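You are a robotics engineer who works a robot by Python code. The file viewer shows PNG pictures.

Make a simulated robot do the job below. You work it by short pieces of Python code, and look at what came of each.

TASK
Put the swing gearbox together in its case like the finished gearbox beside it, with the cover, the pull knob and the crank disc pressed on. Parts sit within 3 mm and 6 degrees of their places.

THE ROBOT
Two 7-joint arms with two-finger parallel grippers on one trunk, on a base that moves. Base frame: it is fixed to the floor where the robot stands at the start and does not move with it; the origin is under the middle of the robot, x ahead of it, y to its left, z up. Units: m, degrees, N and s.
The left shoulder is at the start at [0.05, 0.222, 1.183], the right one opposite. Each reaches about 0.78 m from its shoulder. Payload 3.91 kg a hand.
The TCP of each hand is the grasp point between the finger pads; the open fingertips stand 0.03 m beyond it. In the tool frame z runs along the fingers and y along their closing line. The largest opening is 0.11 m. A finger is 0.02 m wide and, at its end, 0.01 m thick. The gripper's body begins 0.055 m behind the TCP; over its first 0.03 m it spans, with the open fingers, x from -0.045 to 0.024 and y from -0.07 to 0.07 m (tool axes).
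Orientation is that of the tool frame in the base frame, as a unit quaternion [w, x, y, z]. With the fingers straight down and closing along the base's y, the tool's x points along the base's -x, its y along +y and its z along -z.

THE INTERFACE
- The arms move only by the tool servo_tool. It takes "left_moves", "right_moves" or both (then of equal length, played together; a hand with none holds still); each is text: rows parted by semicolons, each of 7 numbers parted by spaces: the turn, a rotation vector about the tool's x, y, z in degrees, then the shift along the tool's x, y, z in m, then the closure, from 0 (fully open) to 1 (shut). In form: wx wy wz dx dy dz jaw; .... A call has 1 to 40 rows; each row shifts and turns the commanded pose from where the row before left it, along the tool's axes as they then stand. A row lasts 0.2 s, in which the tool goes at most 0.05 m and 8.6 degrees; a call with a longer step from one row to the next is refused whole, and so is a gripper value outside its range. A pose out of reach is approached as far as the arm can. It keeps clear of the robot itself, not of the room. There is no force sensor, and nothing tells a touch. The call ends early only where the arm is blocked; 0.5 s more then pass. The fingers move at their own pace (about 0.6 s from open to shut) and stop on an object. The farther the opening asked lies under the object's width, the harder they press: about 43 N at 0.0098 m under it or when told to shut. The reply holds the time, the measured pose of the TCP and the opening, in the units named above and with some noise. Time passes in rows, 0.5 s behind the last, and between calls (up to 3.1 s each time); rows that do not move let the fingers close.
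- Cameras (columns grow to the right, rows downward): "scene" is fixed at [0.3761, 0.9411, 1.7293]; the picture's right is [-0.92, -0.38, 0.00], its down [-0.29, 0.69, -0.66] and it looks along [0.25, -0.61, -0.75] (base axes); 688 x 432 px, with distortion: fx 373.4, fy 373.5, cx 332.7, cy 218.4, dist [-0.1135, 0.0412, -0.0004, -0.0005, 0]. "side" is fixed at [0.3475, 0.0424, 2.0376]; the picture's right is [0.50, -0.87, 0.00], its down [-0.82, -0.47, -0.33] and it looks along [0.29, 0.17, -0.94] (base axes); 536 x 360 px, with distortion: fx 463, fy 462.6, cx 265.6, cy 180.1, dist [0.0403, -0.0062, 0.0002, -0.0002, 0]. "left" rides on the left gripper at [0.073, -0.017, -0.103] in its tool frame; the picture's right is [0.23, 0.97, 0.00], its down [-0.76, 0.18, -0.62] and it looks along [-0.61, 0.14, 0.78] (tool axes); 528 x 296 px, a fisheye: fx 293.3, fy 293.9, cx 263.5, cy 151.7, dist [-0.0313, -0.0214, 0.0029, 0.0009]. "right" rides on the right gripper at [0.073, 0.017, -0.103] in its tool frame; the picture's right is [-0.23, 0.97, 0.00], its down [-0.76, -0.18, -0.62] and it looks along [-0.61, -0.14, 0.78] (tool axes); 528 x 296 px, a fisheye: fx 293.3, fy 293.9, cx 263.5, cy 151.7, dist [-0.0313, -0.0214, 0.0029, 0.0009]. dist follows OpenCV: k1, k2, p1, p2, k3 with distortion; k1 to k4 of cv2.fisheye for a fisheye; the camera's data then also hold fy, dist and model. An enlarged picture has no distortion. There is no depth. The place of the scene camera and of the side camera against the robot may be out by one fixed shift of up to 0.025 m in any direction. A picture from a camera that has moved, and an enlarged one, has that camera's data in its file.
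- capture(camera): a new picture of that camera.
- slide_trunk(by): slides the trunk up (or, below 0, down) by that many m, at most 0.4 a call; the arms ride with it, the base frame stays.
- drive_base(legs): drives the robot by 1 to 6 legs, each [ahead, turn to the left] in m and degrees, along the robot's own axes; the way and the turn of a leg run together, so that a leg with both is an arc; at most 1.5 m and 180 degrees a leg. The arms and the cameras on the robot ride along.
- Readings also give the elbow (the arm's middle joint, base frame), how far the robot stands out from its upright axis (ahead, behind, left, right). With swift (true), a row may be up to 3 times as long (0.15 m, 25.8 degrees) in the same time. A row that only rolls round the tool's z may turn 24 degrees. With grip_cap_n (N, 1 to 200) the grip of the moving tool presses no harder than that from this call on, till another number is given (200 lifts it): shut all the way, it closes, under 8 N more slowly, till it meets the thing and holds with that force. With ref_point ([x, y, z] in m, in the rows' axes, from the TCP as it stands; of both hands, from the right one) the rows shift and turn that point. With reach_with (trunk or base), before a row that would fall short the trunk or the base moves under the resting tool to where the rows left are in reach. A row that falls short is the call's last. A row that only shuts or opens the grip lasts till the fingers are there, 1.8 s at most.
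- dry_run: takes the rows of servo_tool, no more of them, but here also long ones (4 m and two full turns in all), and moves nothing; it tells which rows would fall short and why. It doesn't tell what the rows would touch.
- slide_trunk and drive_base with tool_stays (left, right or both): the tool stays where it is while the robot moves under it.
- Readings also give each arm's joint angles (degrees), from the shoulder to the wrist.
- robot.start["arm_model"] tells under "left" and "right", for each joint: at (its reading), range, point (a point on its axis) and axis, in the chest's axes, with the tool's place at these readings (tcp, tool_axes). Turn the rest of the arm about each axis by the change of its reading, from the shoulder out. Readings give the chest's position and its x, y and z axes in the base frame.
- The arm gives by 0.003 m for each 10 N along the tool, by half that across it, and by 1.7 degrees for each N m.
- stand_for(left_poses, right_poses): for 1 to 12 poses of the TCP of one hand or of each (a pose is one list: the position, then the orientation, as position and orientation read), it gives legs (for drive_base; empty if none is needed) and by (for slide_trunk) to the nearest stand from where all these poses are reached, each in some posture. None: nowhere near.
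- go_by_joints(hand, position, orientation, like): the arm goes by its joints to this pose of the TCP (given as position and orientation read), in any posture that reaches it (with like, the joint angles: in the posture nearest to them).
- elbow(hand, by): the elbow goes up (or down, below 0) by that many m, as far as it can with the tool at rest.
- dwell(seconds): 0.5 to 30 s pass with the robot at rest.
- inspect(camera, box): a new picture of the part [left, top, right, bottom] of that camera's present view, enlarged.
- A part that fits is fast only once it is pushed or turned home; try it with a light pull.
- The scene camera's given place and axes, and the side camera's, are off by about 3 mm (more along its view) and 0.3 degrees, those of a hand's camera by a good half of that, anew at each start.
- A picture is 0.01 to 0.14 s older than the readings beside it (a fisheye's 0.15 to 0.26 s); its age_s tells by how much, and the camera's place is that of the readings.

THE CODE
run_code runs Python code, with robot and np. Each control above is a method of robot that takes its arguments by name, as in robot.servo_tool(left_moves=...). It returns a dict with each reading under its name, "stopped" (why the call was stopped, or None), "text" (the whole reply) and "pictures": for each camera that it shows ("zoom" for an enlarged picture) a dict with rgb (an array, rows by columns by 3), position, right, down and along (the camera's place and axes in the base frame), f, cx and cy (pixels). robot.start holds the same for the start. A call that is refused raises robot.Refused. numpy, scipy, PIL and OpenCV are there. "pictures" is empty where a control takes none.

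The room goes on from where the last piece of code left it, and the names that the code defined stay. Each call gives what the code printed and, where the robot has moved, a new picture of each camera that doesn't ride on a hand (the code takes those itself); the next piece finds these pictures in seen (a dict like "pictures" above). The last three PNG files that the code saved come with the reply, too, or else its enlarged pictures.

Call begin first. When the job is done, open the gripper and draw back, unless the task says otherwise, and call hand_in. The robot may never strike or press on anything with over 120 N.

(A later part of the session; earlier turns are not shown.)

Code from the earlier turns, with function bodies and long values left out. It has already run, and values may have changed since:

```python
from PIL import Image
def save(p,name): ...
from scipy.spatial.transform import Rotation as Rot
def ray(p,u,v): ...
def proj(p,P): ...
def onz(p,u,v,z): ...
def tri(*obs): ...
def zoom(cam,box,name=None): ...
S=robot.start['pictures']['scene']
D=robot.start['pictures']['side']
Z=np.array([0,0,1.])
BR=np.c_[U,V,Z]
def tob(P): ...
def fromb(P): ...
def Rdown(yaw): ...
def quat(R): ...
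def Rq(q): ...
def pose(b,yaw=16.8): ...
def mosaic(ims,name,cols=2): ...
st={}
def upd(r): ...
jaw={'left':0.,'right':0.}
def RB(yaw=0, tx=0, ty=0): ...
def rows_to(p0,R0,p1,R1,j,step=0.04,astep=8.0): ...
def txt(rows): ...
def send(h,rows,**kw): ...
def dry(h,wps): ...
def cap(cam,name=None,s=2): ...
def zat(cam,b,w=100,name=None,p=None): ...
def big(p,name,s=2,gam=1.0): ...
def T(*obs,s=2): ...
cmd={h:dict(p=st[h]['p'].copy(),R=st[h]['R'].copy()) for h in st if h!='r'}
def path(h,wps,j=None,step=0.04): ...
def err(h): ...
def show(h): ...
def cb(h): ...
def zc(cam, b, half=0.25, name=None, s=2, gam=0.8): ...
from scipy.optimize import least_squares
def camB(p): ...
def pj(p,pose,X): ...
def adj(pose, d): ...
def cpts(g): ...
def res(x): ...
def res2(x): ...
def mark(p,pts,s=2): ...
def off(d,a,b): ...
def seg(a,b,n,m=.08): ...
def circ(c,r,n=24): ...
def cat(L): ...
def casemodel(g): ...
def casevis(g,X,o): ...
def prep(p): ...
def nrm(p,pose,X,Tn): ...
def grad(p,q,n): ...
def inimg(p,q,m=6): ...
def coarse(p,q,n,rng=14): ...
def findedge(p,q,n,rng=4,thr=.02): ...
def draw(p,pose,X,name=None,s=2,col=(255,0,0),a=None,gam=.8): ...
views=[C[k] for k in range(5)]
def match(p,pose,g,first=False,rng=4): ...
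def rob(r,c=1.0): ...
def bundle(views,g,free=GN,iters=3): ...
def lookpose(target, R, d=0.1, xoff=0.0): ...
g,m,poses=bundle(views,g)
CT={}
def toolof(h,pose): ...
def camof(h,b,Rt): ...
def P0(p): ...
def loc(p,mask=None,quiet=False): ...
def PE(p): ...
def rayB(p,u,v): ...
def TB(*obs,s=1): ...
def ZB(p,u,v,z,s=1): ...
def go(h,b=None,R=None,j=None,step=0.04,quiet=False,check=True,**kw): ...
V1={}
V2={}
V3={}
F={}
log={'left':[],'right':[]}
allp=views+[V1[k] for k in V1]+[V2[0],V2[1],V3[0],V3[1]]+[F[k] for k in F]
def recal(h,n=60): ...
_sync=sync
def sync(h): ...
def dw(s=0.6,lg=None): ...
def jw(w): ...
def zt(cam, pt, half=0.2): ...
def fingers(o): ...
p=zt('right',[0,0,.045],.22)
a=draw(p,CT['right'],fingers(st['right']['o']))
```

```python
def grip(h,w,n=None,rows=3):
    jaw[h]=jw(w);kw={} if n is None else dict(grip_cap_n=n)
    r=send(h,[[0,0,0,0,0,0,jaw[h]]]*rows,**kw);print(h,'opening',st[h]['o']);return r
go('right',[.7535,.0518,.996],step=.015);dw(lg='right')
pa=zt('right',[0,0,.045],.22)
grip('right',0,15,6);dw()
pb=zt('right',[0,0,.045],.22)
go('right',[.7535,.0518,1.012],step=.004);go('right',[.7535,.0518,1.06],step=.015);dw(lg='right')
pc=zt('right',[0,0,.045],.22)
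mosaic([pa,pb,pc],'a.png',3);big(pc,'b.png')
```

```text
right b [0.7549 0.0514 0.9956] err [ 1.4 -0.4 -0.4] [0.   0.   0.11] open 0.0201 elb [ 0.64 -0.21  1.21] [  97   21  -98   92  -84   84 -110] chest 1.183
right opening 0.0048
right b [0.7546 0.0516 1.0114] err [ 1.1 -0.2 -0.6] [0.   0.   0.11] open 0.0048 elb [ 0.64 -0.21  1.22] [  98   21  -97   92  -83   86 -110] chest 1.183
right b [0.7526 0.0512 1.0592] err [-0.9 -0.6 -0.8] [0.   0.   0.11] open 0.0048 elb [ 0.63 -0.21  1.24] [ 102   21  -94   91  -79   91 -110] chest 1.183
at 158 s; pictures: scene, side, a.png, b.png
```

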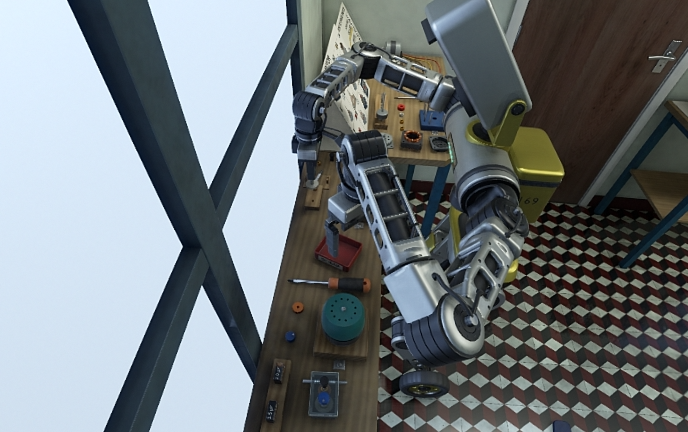

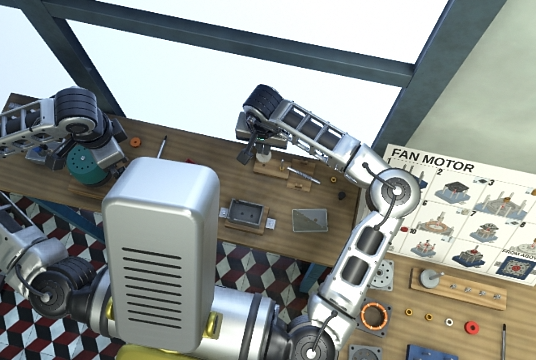

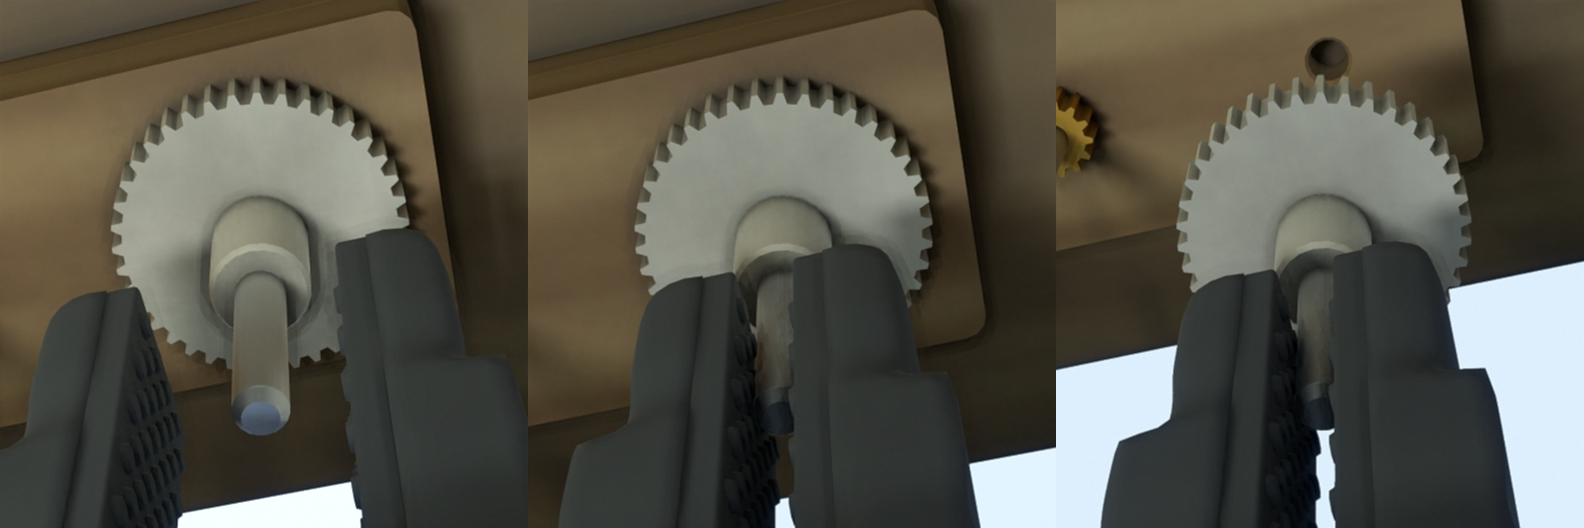

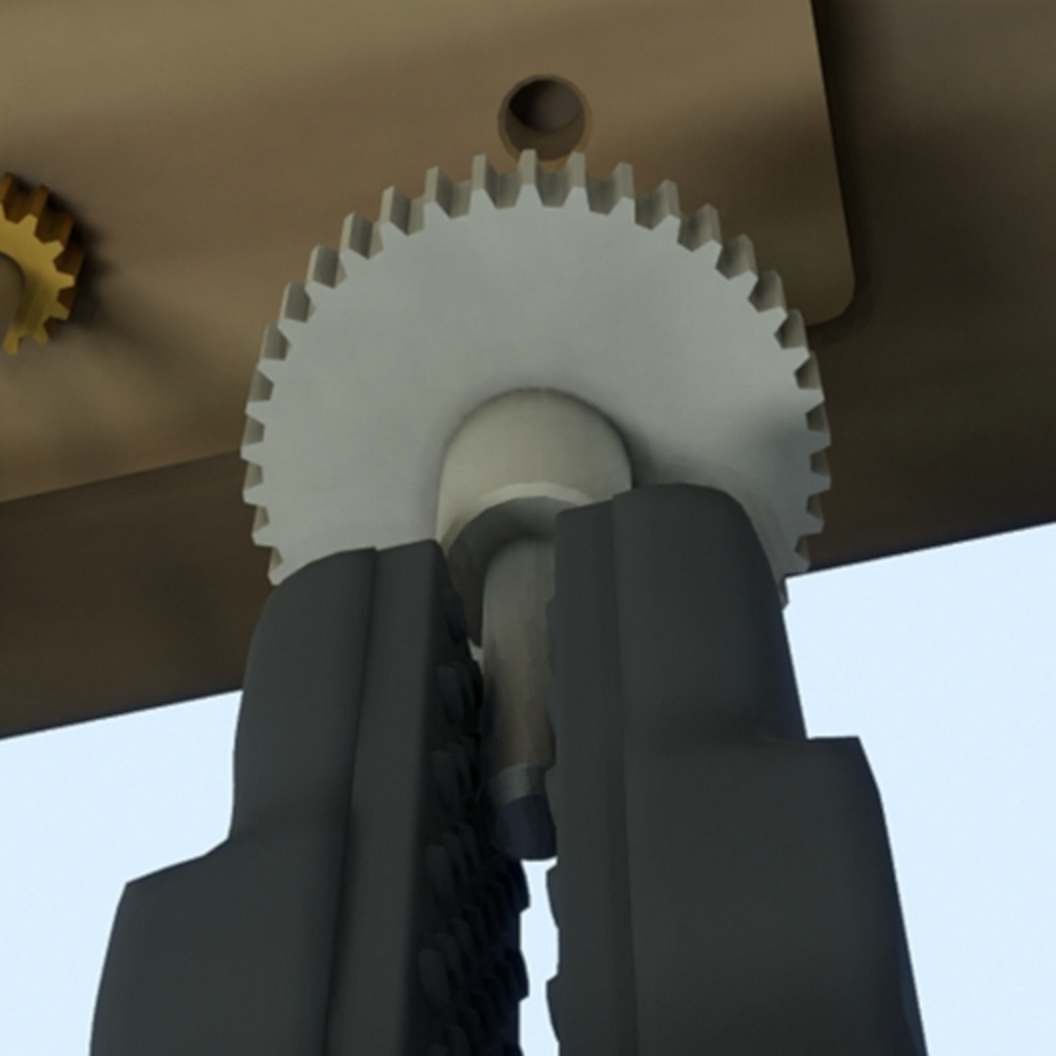

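```python
Rc_=Rot.from_euler('z',g['yaw']).as_matrix();c0=np.array([g['cu'],g['cv'],0])
H1=c0+Rc_@[0,g['h1'],0];H2=c0+Rc_@[0,g['h2'],0];ZR=g['zr'];ZF=g['zf'];print(H1,H2)
go('right',[.7535,.0518,1.085]);go('right',[H1[0],H1[1],1.085])
OBS=([.60,.185,1.045],RB(-90,0,-40))
go('left',[.61,.25,1.10],RB(-90,0,-25));go('left',*OBS);dw(lg='right')
pl=zc('left',[H1[0],H1[1],1.01],.24);pr=zc('right',[H1[0],H1[1],.99],.3)
loc(pl);loc(pr)
big(pl,'a.png');big(pr,'b.png')
```

```text
[0.6141 0.0477 0.    ] [0.6142 0.0717 0.    ]
right b [0.754  0.0521 1.0847] err [ 0.5  0.3 -0.3] [0.   0.   0.11] open 0.0048 elb [ 0.63 -0.21  1.25] [ 104   21  -92   89  -77   93 -111] chest 1.183
right b [0.6148 0.0474 1.0849] err [ 0.8 -0.3 -0.1] [0.   0.   0.11] open 0.0 elb [ 0.61 -0.24  1.27] [108  27 -89 121 -71  90 -86] chest 1.183
left b [0.6101 0.2514 1.0993] err [ 0.1  1.4 -0.7] [-0.13  0.29 -0.2 ] open 0.1099 elb [0.49 0.59 1.21] [100  66 -79 132 116 -79 -22] chest 1.180
left b [0.5999 0.1845 1.0448] err [-0.1 -0.5 -0.2] [ 0.27  0.26 -0.29] open 0.1099 elb [0.5  0.58 1.17] [ 86  63 -83 138 104 -56 -19] chest 1.180
loc n 106 / 107 med 0.25 d [-0.27 -0.51 -0.48] [ 0.01 -0.07 -0.02]
loc n 170 / 179 med 0.26 d [0.38 0.48 0.21] [-0.04  0.05  0.03]
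at 163 s; pictures: scene, side, a.png, b.png
```

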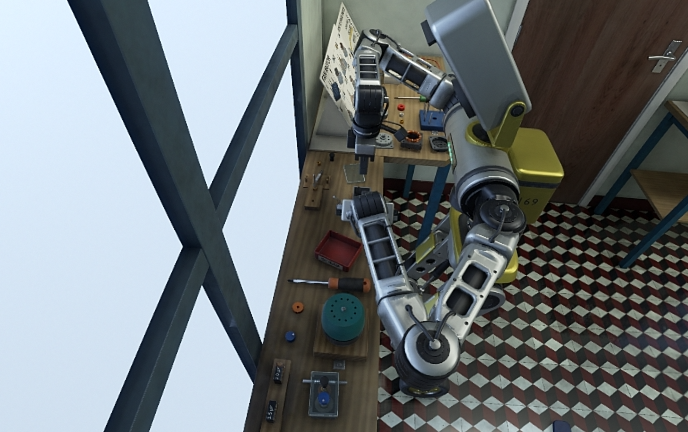

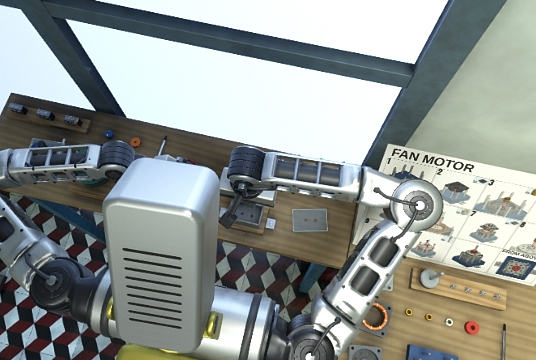

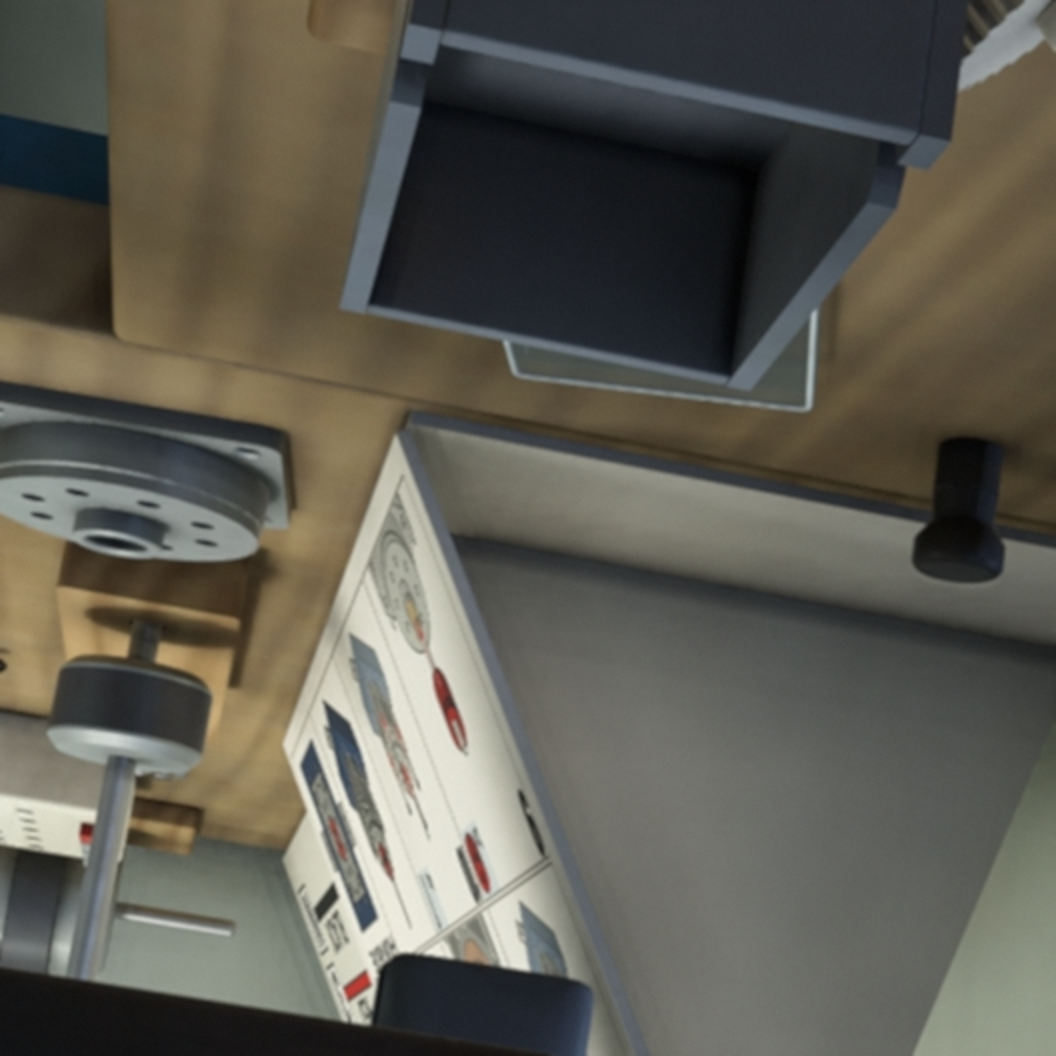

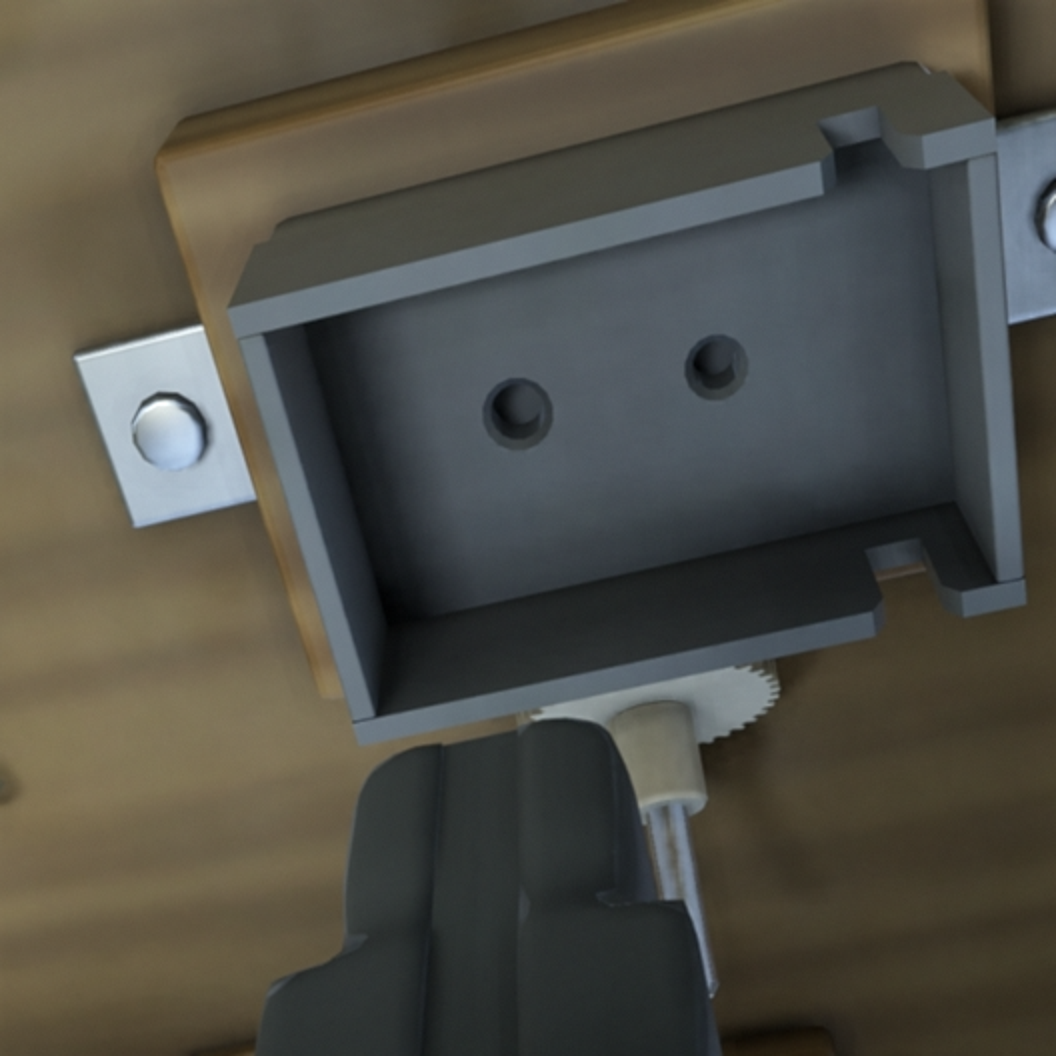

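```python
go('left',[.61,.27,1.12],RB(-90,0,-15))
V4={}
go('right',[.69,.06,1.07],RB(0),j=jw(.06));dw(lg='right');V4[0]=zc('right',[.685,.06,.935],.22)
go('right',[.685,.06,1.06],RB(-90));dw(lg='right');V4[1]=zc('right',[.685,.06,.935],.22)
go('left',[.68,.22,1.04],RB(-90,0,-35));dw(lg='left');V4[2]=zc('left',[.685,.06,.935],.17)
big(V4[0],'a.png');big(V4[1],'b.png');big(V4[2],'c.png')
```

```text
left b [0.6099 0.2695 1.1204] err [-0.1 -0.5  0.4] [0.02 0.34 0.13] open 0.1099 elb [0.5  0.57 1.22] [104  62 -77 130 116 -90 -18] chest 1.184
right b [0.6911 0.0601 1.0687] err [ 1.1  0.1 -1.3] [0.05 0.34 0.11] open 0.06 elb [ 0.63 -0.22  1.25] [104  23 -91 104 -76  91 -99] chest 1.184
right b [0.6844 0.0593 1.0587] err [-0.6 -0.7 -1.3] [-0.07  0.09 -0.22] open 0.06 elb [ 0.62 -0.22  1.28] [110  23 -99 106 -73  84  -8] chest 1.181
left b [0.6792 0.2214 1.0399] err [-0.8  1.4 -0.1] [0.06 0.07 0.23] open 0.1099 elb [0.52 0.57 1.17] [ 85  60 -82 120 108 -64 -33] chest 1.185
at 171 s; pictures: scene, side, a.png, b.png, c.png
```

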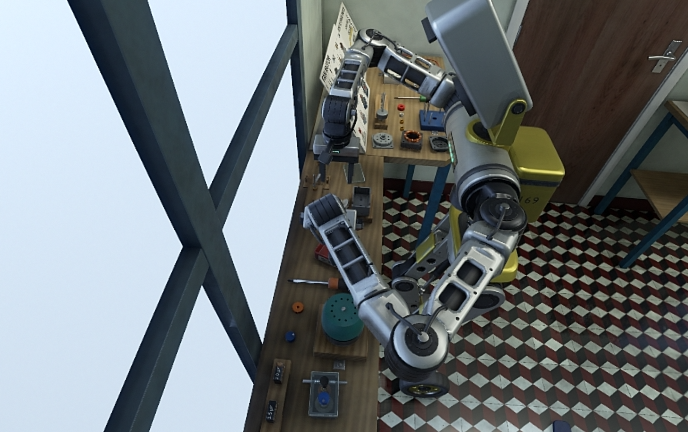

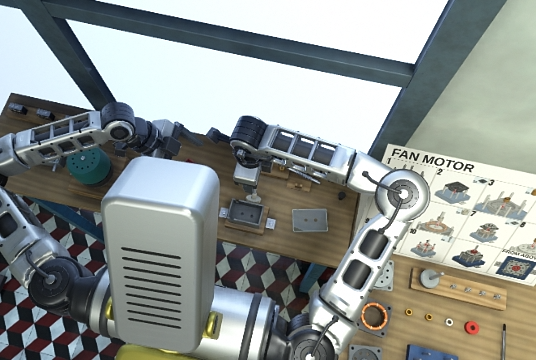

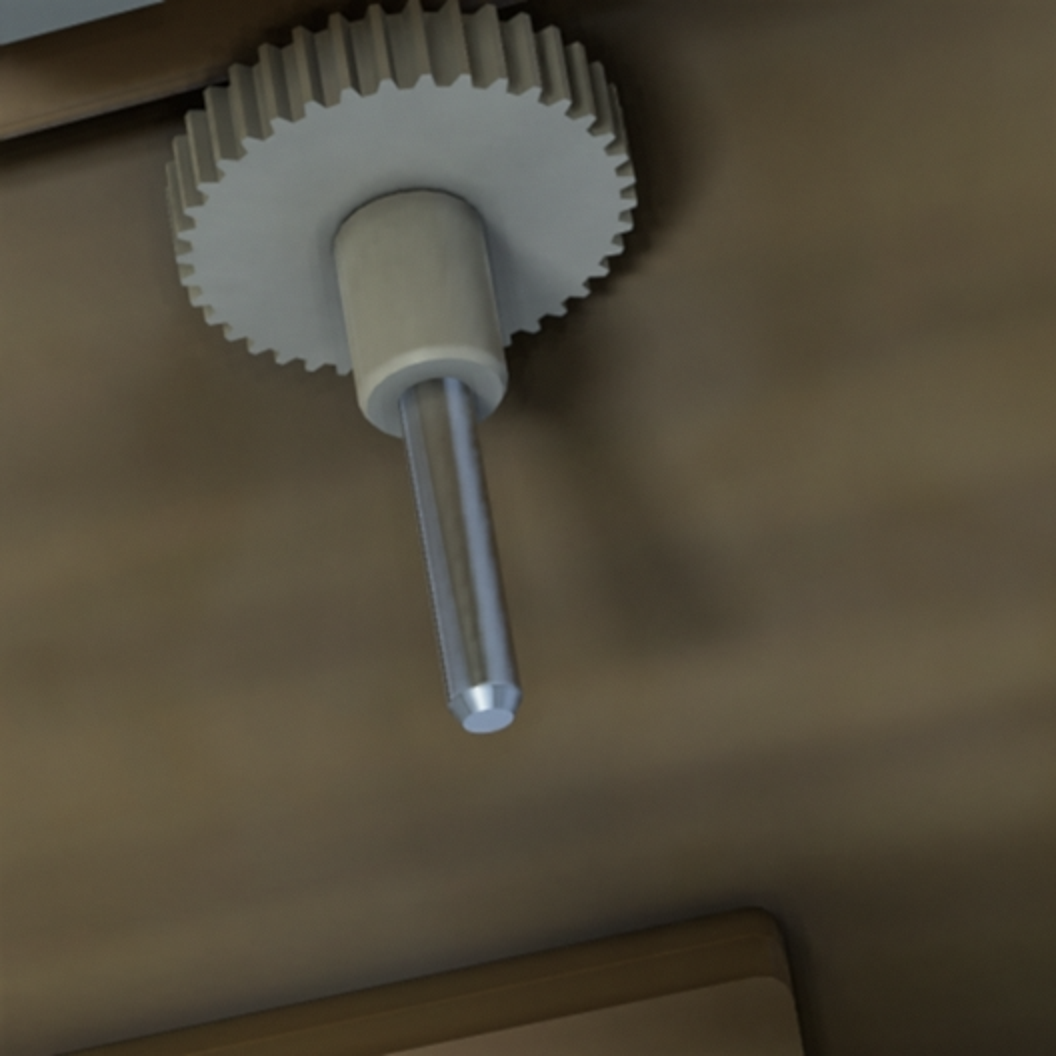

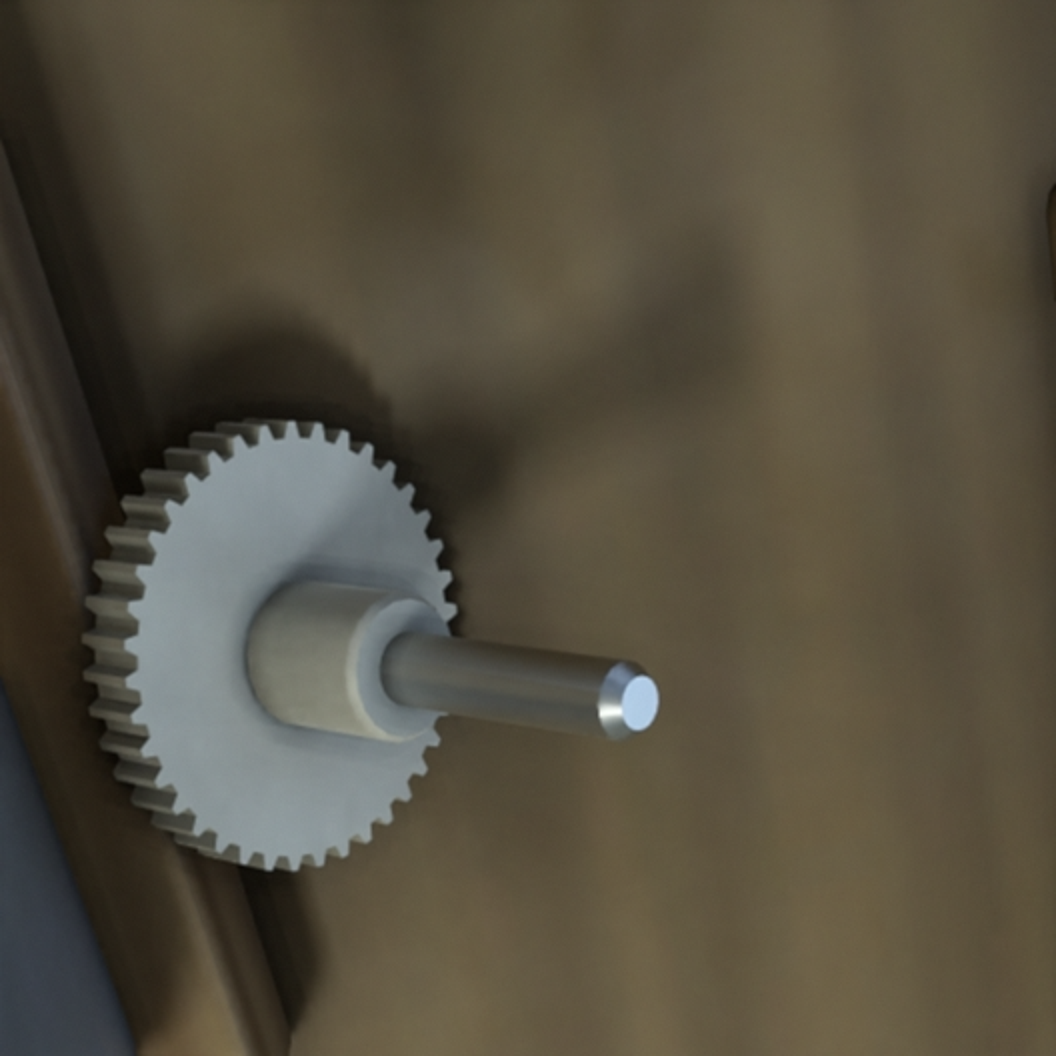

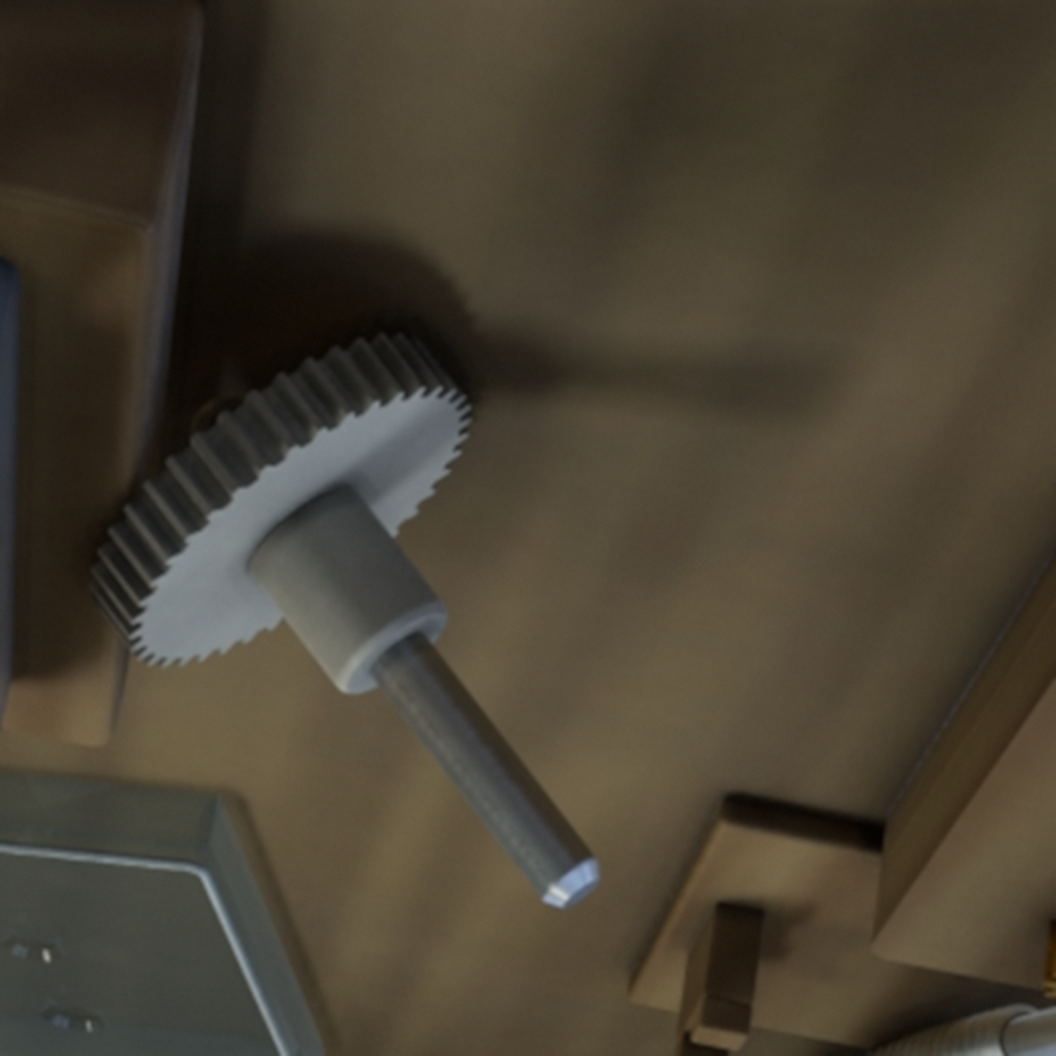

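```python
A,e=TB((V4[0],488,719),(V4[1],640,703),(V4[2],574,886),s=2);print('top',A,e)
B,e=TB((V4[0],437,393),(V4[1],408,670),(V4[2],397,650),s=2);print('hub',B,e)
Cg,e=TB((V4[0],407,224),(V4[1],291,646),(V4[2],302,527),s=2);print('face',Cg,e)
ax=(A-Cg)/np.linalg.norm(A-Cg);print(ax,np.linalg.norm(A-Cg),np.linalg.norm(A-B),np.degrees(np.arccos(ax[2])),np.degrees(np.arctan2(ax[1],ax[0])),(A-B)/np.linalg.norm(A-B))
def frame(ax,xh):
    z=ax/np.linalg.norm(ax);x=xh-z*(xh@z);x/=np.linalg.norm(x);return np.c_[x,np.cross(z,x),z]
def circ3(c,ax,r,n=24):
    Rm=frame(np.array(ax,float),np.array([1,.123,.05]));X,Tn=circ((0,0,0),r,n);return X@Rm.T+c,Tn@Rm.T
def gearmodel(top,ax): return cat([circ3(top,ax,.002,12),circ3(top-ax*.0274,ax,.0056),circ3(top-ax*.0415,ax,.0186,60)])[0]
mosaic([draw(V4[k],PE(V4[k]),gearmodel(A,ax),s=1) for k in range(3)],'a.png',3)
```

```text
top [0.6923 0.0552 0.9652] [0.2, 0.19, 0.03]
hub [0.6731 0.0554 0.9464] [0.77, 0.36, 0.64]
face [0.6627 0.0559 0.9366] [0.8, 0.29, 1.03]
[ 0.7199 -0.0161  0.6939] 0.041171176193500005 0.0268653040059334 46.061752885997876 -1.2804670993812302 [ 0.7148 -0.0091  0.6992]
at 171 s; pictures: a.png
```

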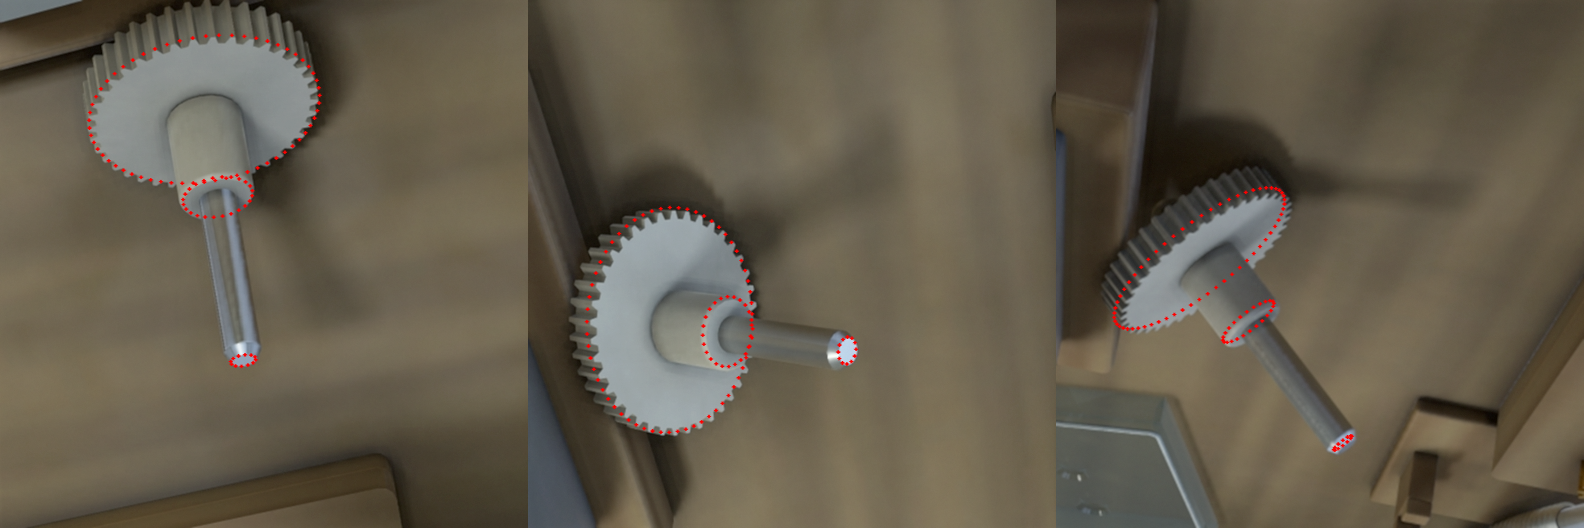

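```python
def hdir(p,u,v):
    o,d=ray(p,u,v);o=tob(o);d=tob(d);return o,d
for a,b in [((68,22),(150,10)),((123,113),(262,350)),((95,113),(255,385)),((425,60),(298,30)),((385,150),(305,150))]:
    o1,d1=hdir(D,*a);o2,d2=hdir(S,*b)
    t=np.linalg.solve(np.c_[d1[:2],-d2[:2]],(o2-o1)[:2]);print(o1+d1*t[0],o2+d2*t[1])
for a in [(200,40),(300,58),(200,18)]:
    o,d=hdir(D,*a);print([ (o+d*(uu-o[0])/d[0]).round(3) for uu in (.86,.9,.95)])
for a in [(250,140),(280,70),(150,370)]:
    o,d=hdir(S,*a);print([ (o+d*(uu-o[0])/d[0]).round(3) for uu in (.86,.9,.95)])
```

```text
[0.835  0.4504 1.2835] [0.835  0.4504 1.6113]
[0.8391 0.4584 0.8983] [0.8391 0.4584 0.8396]
[0.8341 0.5481 0.8679] [0.8341 0.5481 0.855 ]
[ 0.8229 -0.2089  1.3994] [ 0.8229 -0.2089  1.3349]
[ 0.83   -0.2336  1.033 ] [ 0.83   -0.2336  0.9097]
[array([0.86 , 0.193, 1.277]), array([0.9  , 0.212, 1.218]), array([0.95 , 0.237, 1.144])]
[array([ 0.86 , -0.005,  1.285]), array([ 0.9  , -0.001,  1.226]), array([0.95 , 0.004, 1.153])]
[array([0.86 , 0.184, 1.344]), array([0.9  , 0.202, 1.29 ]), array([0.95 , 0.226, 1.223])]
[array([0.86 , 0.194, 1.269]), array([0.9  , 0.089, 1.188]), array([ 0.95 , -0.042,  1.088])]
[array([ 0.86 , -0.117,  1.265]), array([ 0.9  , -0.276,  1.183]), array([ 0.95 , -0.476,  1.082])]
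[array([0.86 , 0.67 , 1.295]), array([0.9  , 0.648, 1.219]), array([0.95 , 0.621, 1.124])]
at 171 s; pictures: none, as the robot has not moved
```

```python
go('left',[.66,.27,1.10],RB(-90,0,-25))
gtop=A.copy();gax=ax.copy();gface=gtop-gax*.0412
Rg=RB(-1,0,12);Rb=BR.T@Rg;at=Rb.T@gax;print(at)
perp=np.array([at[2],0,-at[0]]);perp/=np.linalg.norm(perp);print(perp)
Ft=np.array([.01,0,.03])-.0022*at+.002*perp;print(Ft)
Pg=gface-Rb@Ft;print(Pg)
go('right',[.685,.056,1.06],RB(0),j=jw(.024))
go('right',Pg-Rb[:,2]*.035,Rg,step=.02);dw(lg='right')
p=zt('right',[0,0,.05],.22)
a=draw(p,CT['right'],fingers(st['right']['o']));draw(p,PE(p),gearmodel(gtop,gax),'a.png',a=a,col=(0,255,0))
```

```text
left b [0.6599 0.271  1.1009] err [-0.1  1.   0.9] [-0.31 -0.14  0.41] open 0.1099 elb [0.5  0.58 1.2 ] [ 95  64 -77 122 114 -82 -30] chest 1.185
[-0.5601 -0.0035 -0.8284]
[-0.8284  0.      0.5601]
[0.0096 0.     0.0329]
[0.6789 0.0556 0.9668]
right b [0.6864 0.0565 1.0606] err [1.4 0.5 0.6] [ 0.1  -0.13  0.34] open 0.0241 elb [ 0.63 -0.23  1.25] [103  24 -92 107 -78  90 -98] chest 1.182
right b [0.6866 0.0556 1.0011] err [0.4 0.2 0.1] [ 0.17 -0.09  0.25] open 0.0241 elb [ 0.64 -0.22  1.21] [  96   23  -96   99  -73   88 -104] chest 1.179
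at 177 s; pictures: scene, side, a.png
```

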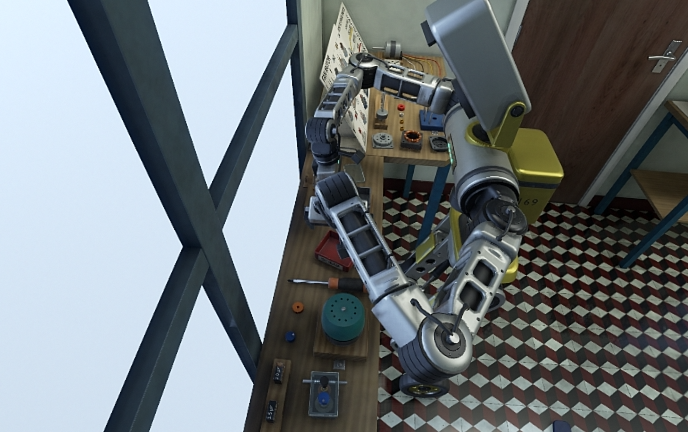

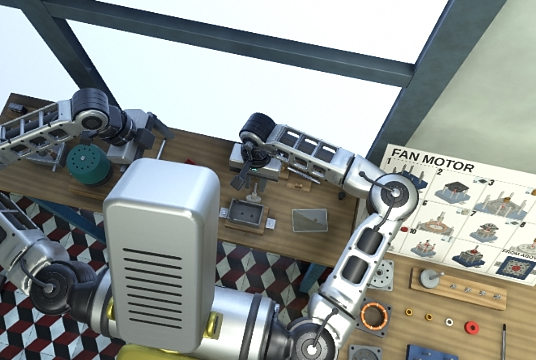

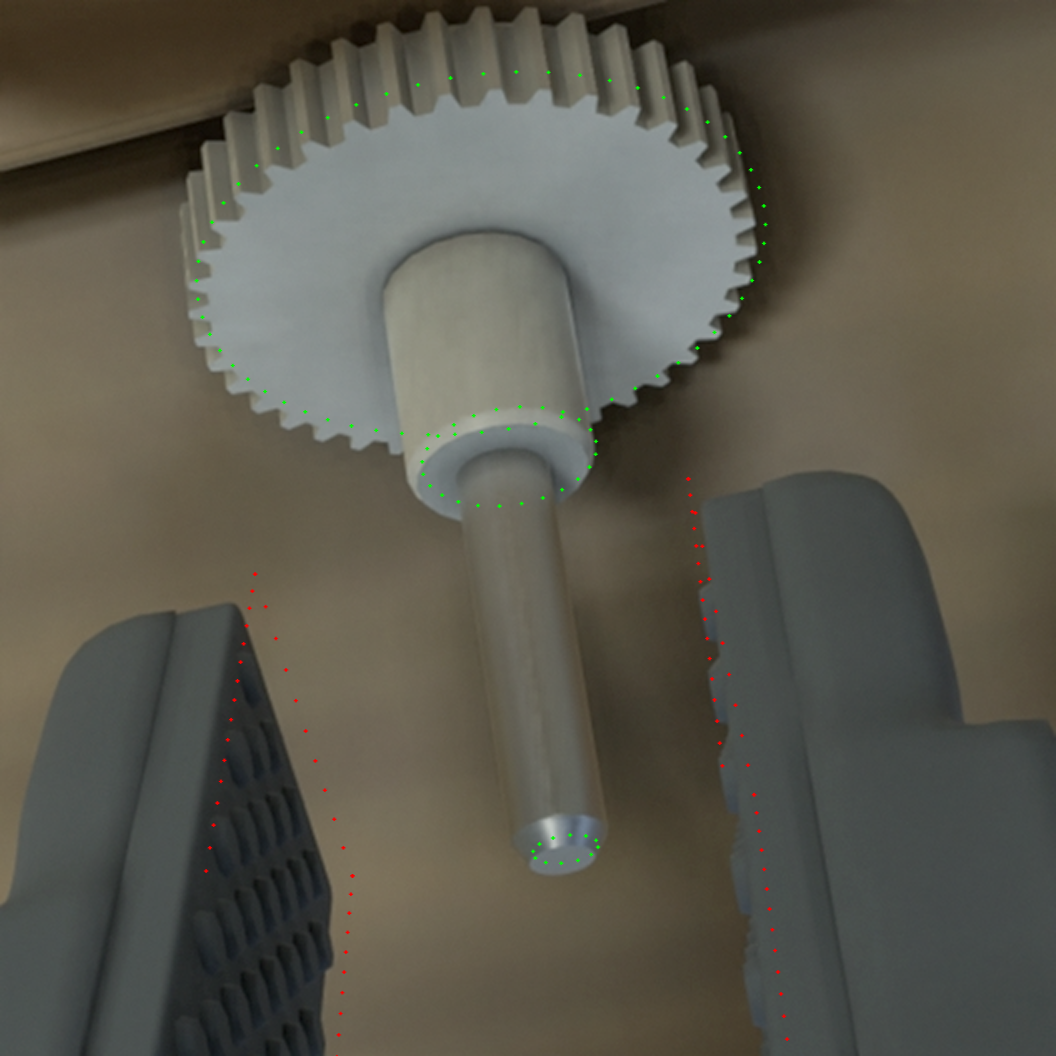

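```python
go('right',Pg+gax*.001,step=.008)
go('left',[.68,.22,1.02],RB(-90,0,-38));dw(lg='right')
pl=zc('left',[.675,.056,.945],.15);p=zt('right',[0,0,.03],.22)
def toolpts(h,X): return tob(cmd[h]['p'])+X@(BR.T@cmd[h]['R']).T
a=draw(pl,PE(pl),toolpts('right',fingers(st['right']['o']+.02)));Image.fromarray(a[::-1,::-1]).save('a.png');save(p,'b.png')
```

```text
right b [0.6788 0.0554 0.9685] err [-0.8 -0.2  1. ] [ 0.04 -0.18  0.26] open 0.0241 elb [ 0.64 -0.22  1.19] [  93   23  -98  100  -77   85 -103] chest 1.179
left b [0.6816 0.2206 1.0207] err [1.6 0.6 0.7] [-0.09  0.18 -0.09] open 0.1099 elb [0.51 0.57 1.16] [ 83  61 -84 120 110 -60 -38] chest 1.179
at 180 s; pictures: scene, side, a.png, b.png
```

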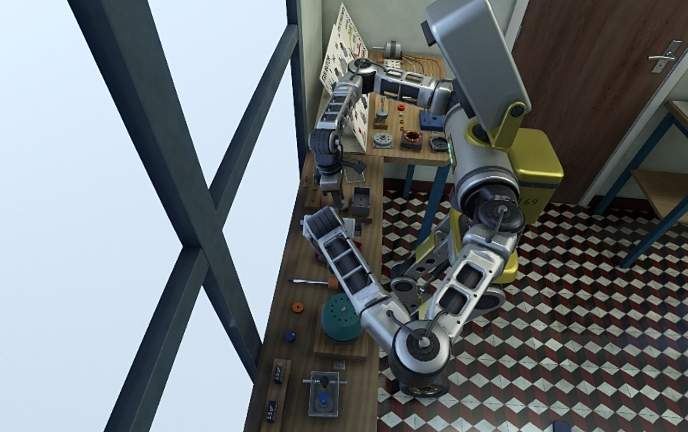

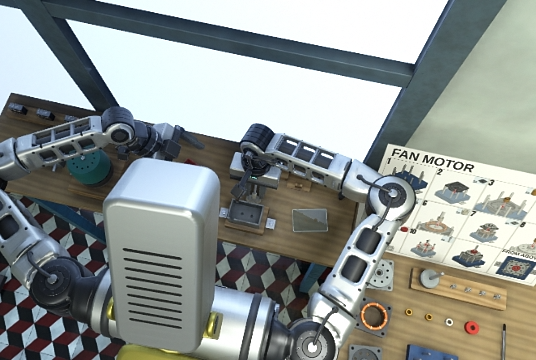

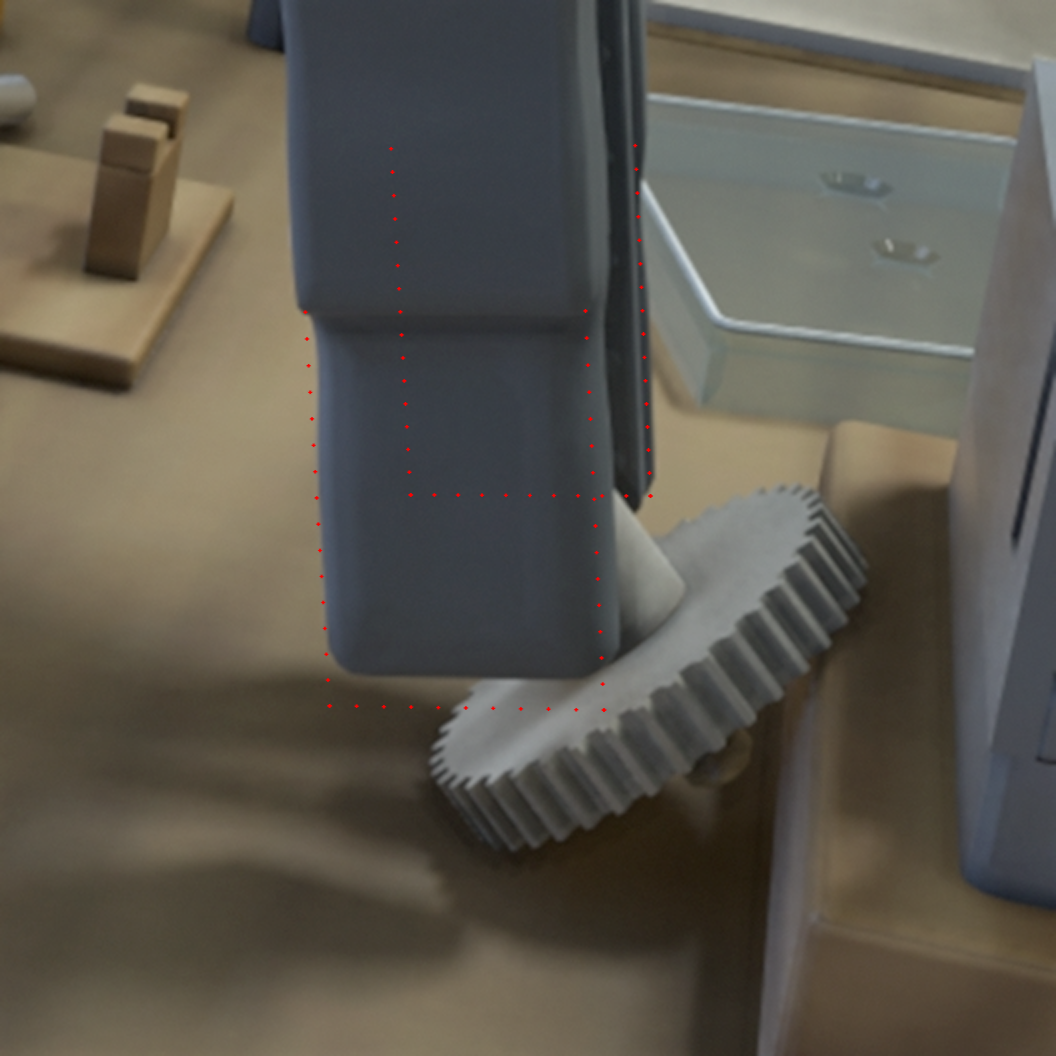

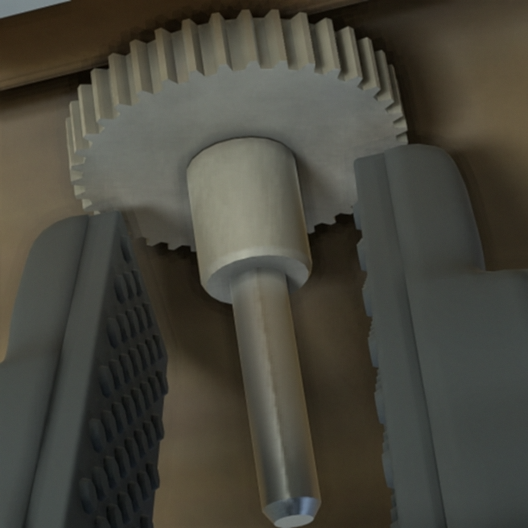

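```python
go('right',Pg+[-.0005,0,0],step=.004,quiet=True)
grip('right',0,35,6);dw()
p1=zt('right',[0,0,.03],.22)
go('right',Pg+[.004,0,.015],step=.004);dw(1.0)
p2=zt('right',[0,0,.03],.22);pl=zc('left',[.675,.056,.955],.15);print(st['right']['o'])
mosaic([p1,p2,pl['rgb'][::-1,::-1]],'a.png',3)
```

```text
right opening 0.0108
right b [0.6826 0.0541 0.9822] err [-0.3 -1.4  0.4] [-0.06 -0.17  0.38] open 0.0108 elb [ 0.64 -0.22  1.19] [  94   23  -97  100  -76   87 -103] chest 1.179
0.0108
at 185 s; pictures: scene, side, a.png
```

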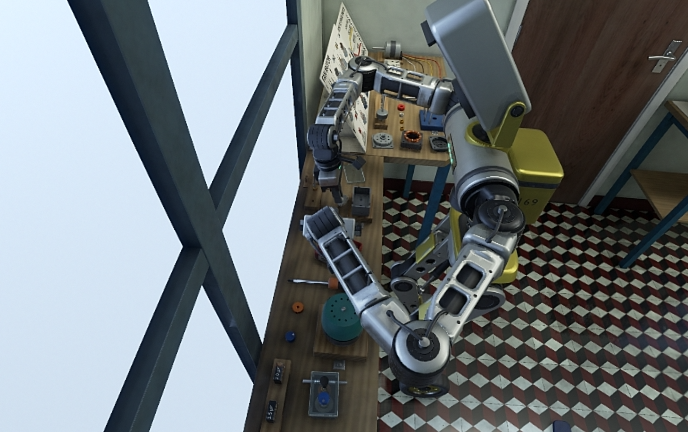

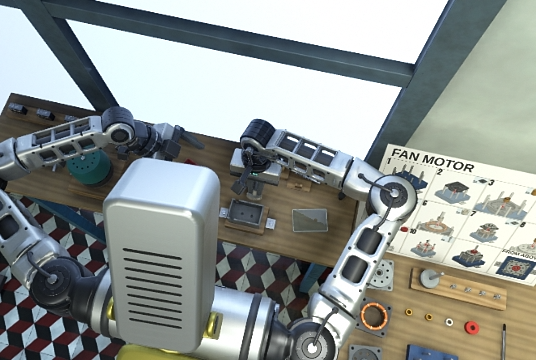

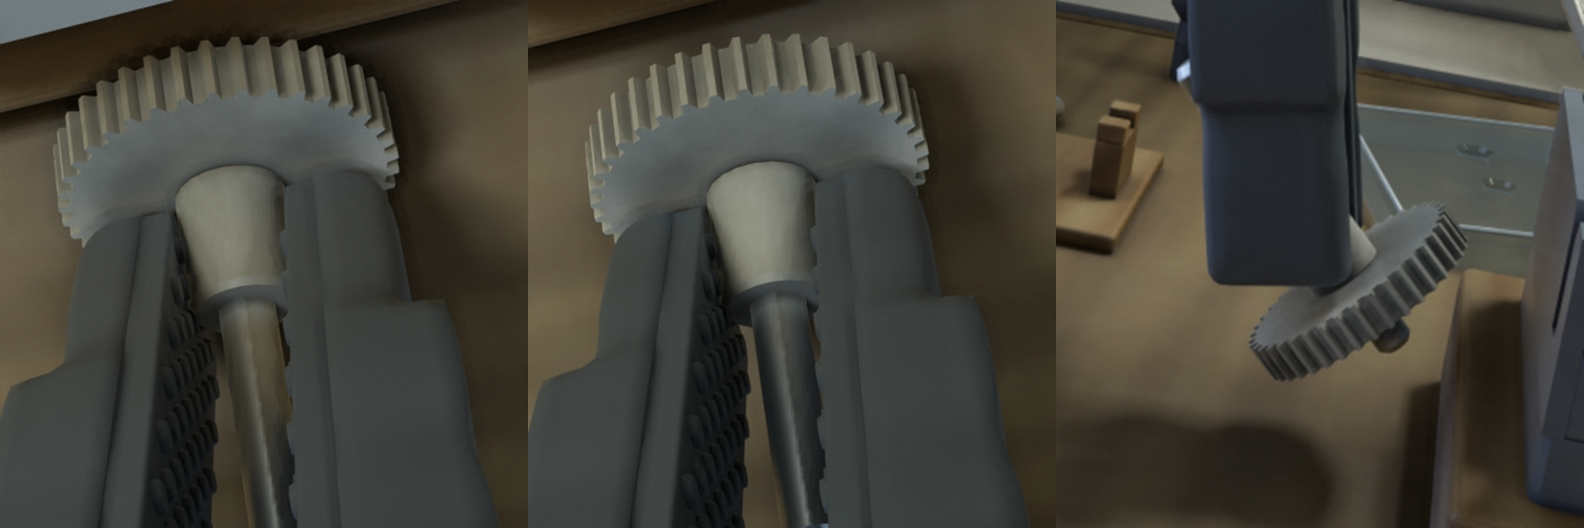

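```python
Gt=Rb.T@(gface-(Pg+[-.0005,0,0]));Ga=Rb.T@gax;print(Gt,Ga)
def place(h,pt,target,R): return np.array(target)-(BR.T@R)@pt
Ru=RB(0,0,-np.degrees(np.arctan2(-Ga[0],-Ga[2])));print((BR.T@Ru)@Ga)
go('left',[.64,.22,1.05],RB(-90,0,-38))
dry('right',[(Pg+[.004,0,.075],Rg),(place('right',Gt,[.68,.052,1.01],Ru),Ru),(place('right',Gt,[H1[0],H1[1],1.01],Ru),Ru),(place('right',Gt,[H1[0],H1[1],.9585],Ru),Ru)])
```

```text
[0.0091 0.     0.0328] [-0.5601 -0.0035 -0.8284]
[-0.     -0.0035  1.    ]
left b [0.6396 0.2194 1.0501] err [-0.4 -0.6  0.1] [-0.04  0.12  0.02] open 0.1099 elb [0.49 0.58 1.17] [ 86  66 -81 129 111 -62 -31] chest 1.179
every row is in reach
at 186 s; pictures: scene, side
```

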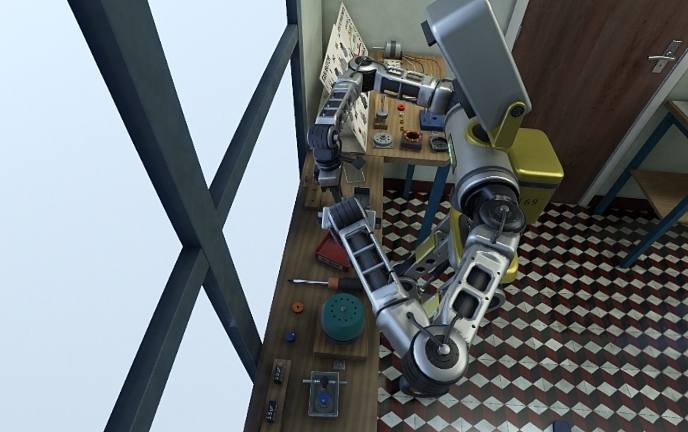

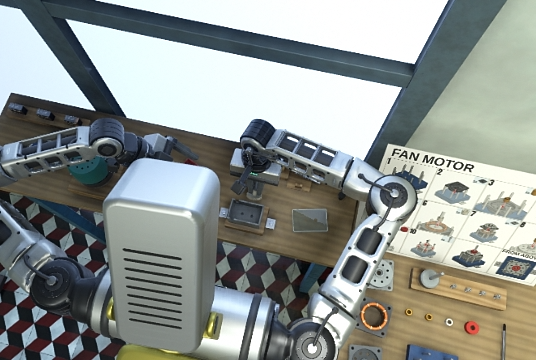

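```python
ASTEP=[8.0]
def path(h,wps,j=None,step=0.04):
    p,R=cmd[h]['p'],cmd[h]['R'];rows=[]
    for b,R1 in wps:
        p1=fromb(b);R1=R if R1 is None else R1
        rows+=rows_to(p,R,p1,R1,jaw[h] if j is None else j,step,8.0 if step>=.03 else 4.0);p,R=p1,R1
    return rows
go('right',Pg+[.004,0,.075],step=.008)
go('right',place('right',Gt,[.68,.052,1.01],Ru),Ru,step=.008)
go('right',place('right',Gt,[H1[0],H1[1],1.005],Ru),Ru,step=.008)
go('left',[.615,.19,1.035],RB(-90,0,-42));dw(lg='right')
pl=zc('left',[H1[0],H1[1],1.0],.22);pr=zc('right',[H1[0],H1[1],.995],.36)
loc(pl);loc(pr)
def gm(face,ax): return cat([circ3(face+ax*.0412,ax,.002,12),circ3(face+ax*.0138,ax,.0056),circ3(face,ax,.0186,60),circ3(face-ax*.005,ax,.0186,60),circ3(face-ax*.013,ax,.002,12)])[0]
for p,n in[(pl,'a.png'),(pr,'b.png')]:
    Image.fromarray(draw(p,PE(p),gm(np.array([H1[0],H1[1],1.005]),Z))[::-1,::-1]).save(n)
```

```text
right b [0.6829 0.0557 1.0427] err [0.1 0.1 0.9] [ 0.04 -0.18  0.26] open 0.0108 elb [ 0.64 -0.22  1.23] [  99   23  -93  100  -70   92 -102] chest 1.184
right b [0.6676 0.0507 1.0427] err [-1.5 -1.3  0.4] [-0.02 -0.02  0.15] open 0.0108 elb [ 0.63 -0.22  1.27] [ 108   23 -102  133 -113   87  -68] chest 1.184
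right b [0.6017 0.0464 1.0379] err [-1.5 -1.3  0.6] [0.04 0.19 0.05] open 0.0108 elb [ 0.63 -0.2   1.27] [ 109   18 -100  143 -110   93  -54] chest 1.184
left b [0.6155 0.1911 1.034 ] err [ 0.5  1.1 -1. ] [-0.12  0.25 -0.07] open 0.1099 elb [0.5  0.58 1.17] [ 82  65 -83 135 104 -53 -26] chest 1.184
loc n 94 / 99 med 0.25 d [-0.54  0.15  0.15] [-0.01 -0.11 -0.02]
loc n 90 / 96 med 0.26 d [-0.64 -0.14 -0.25] [-0.02 -0.01 -0.08]
at 194 s; pictures: scene, side, a.png, b.png
```

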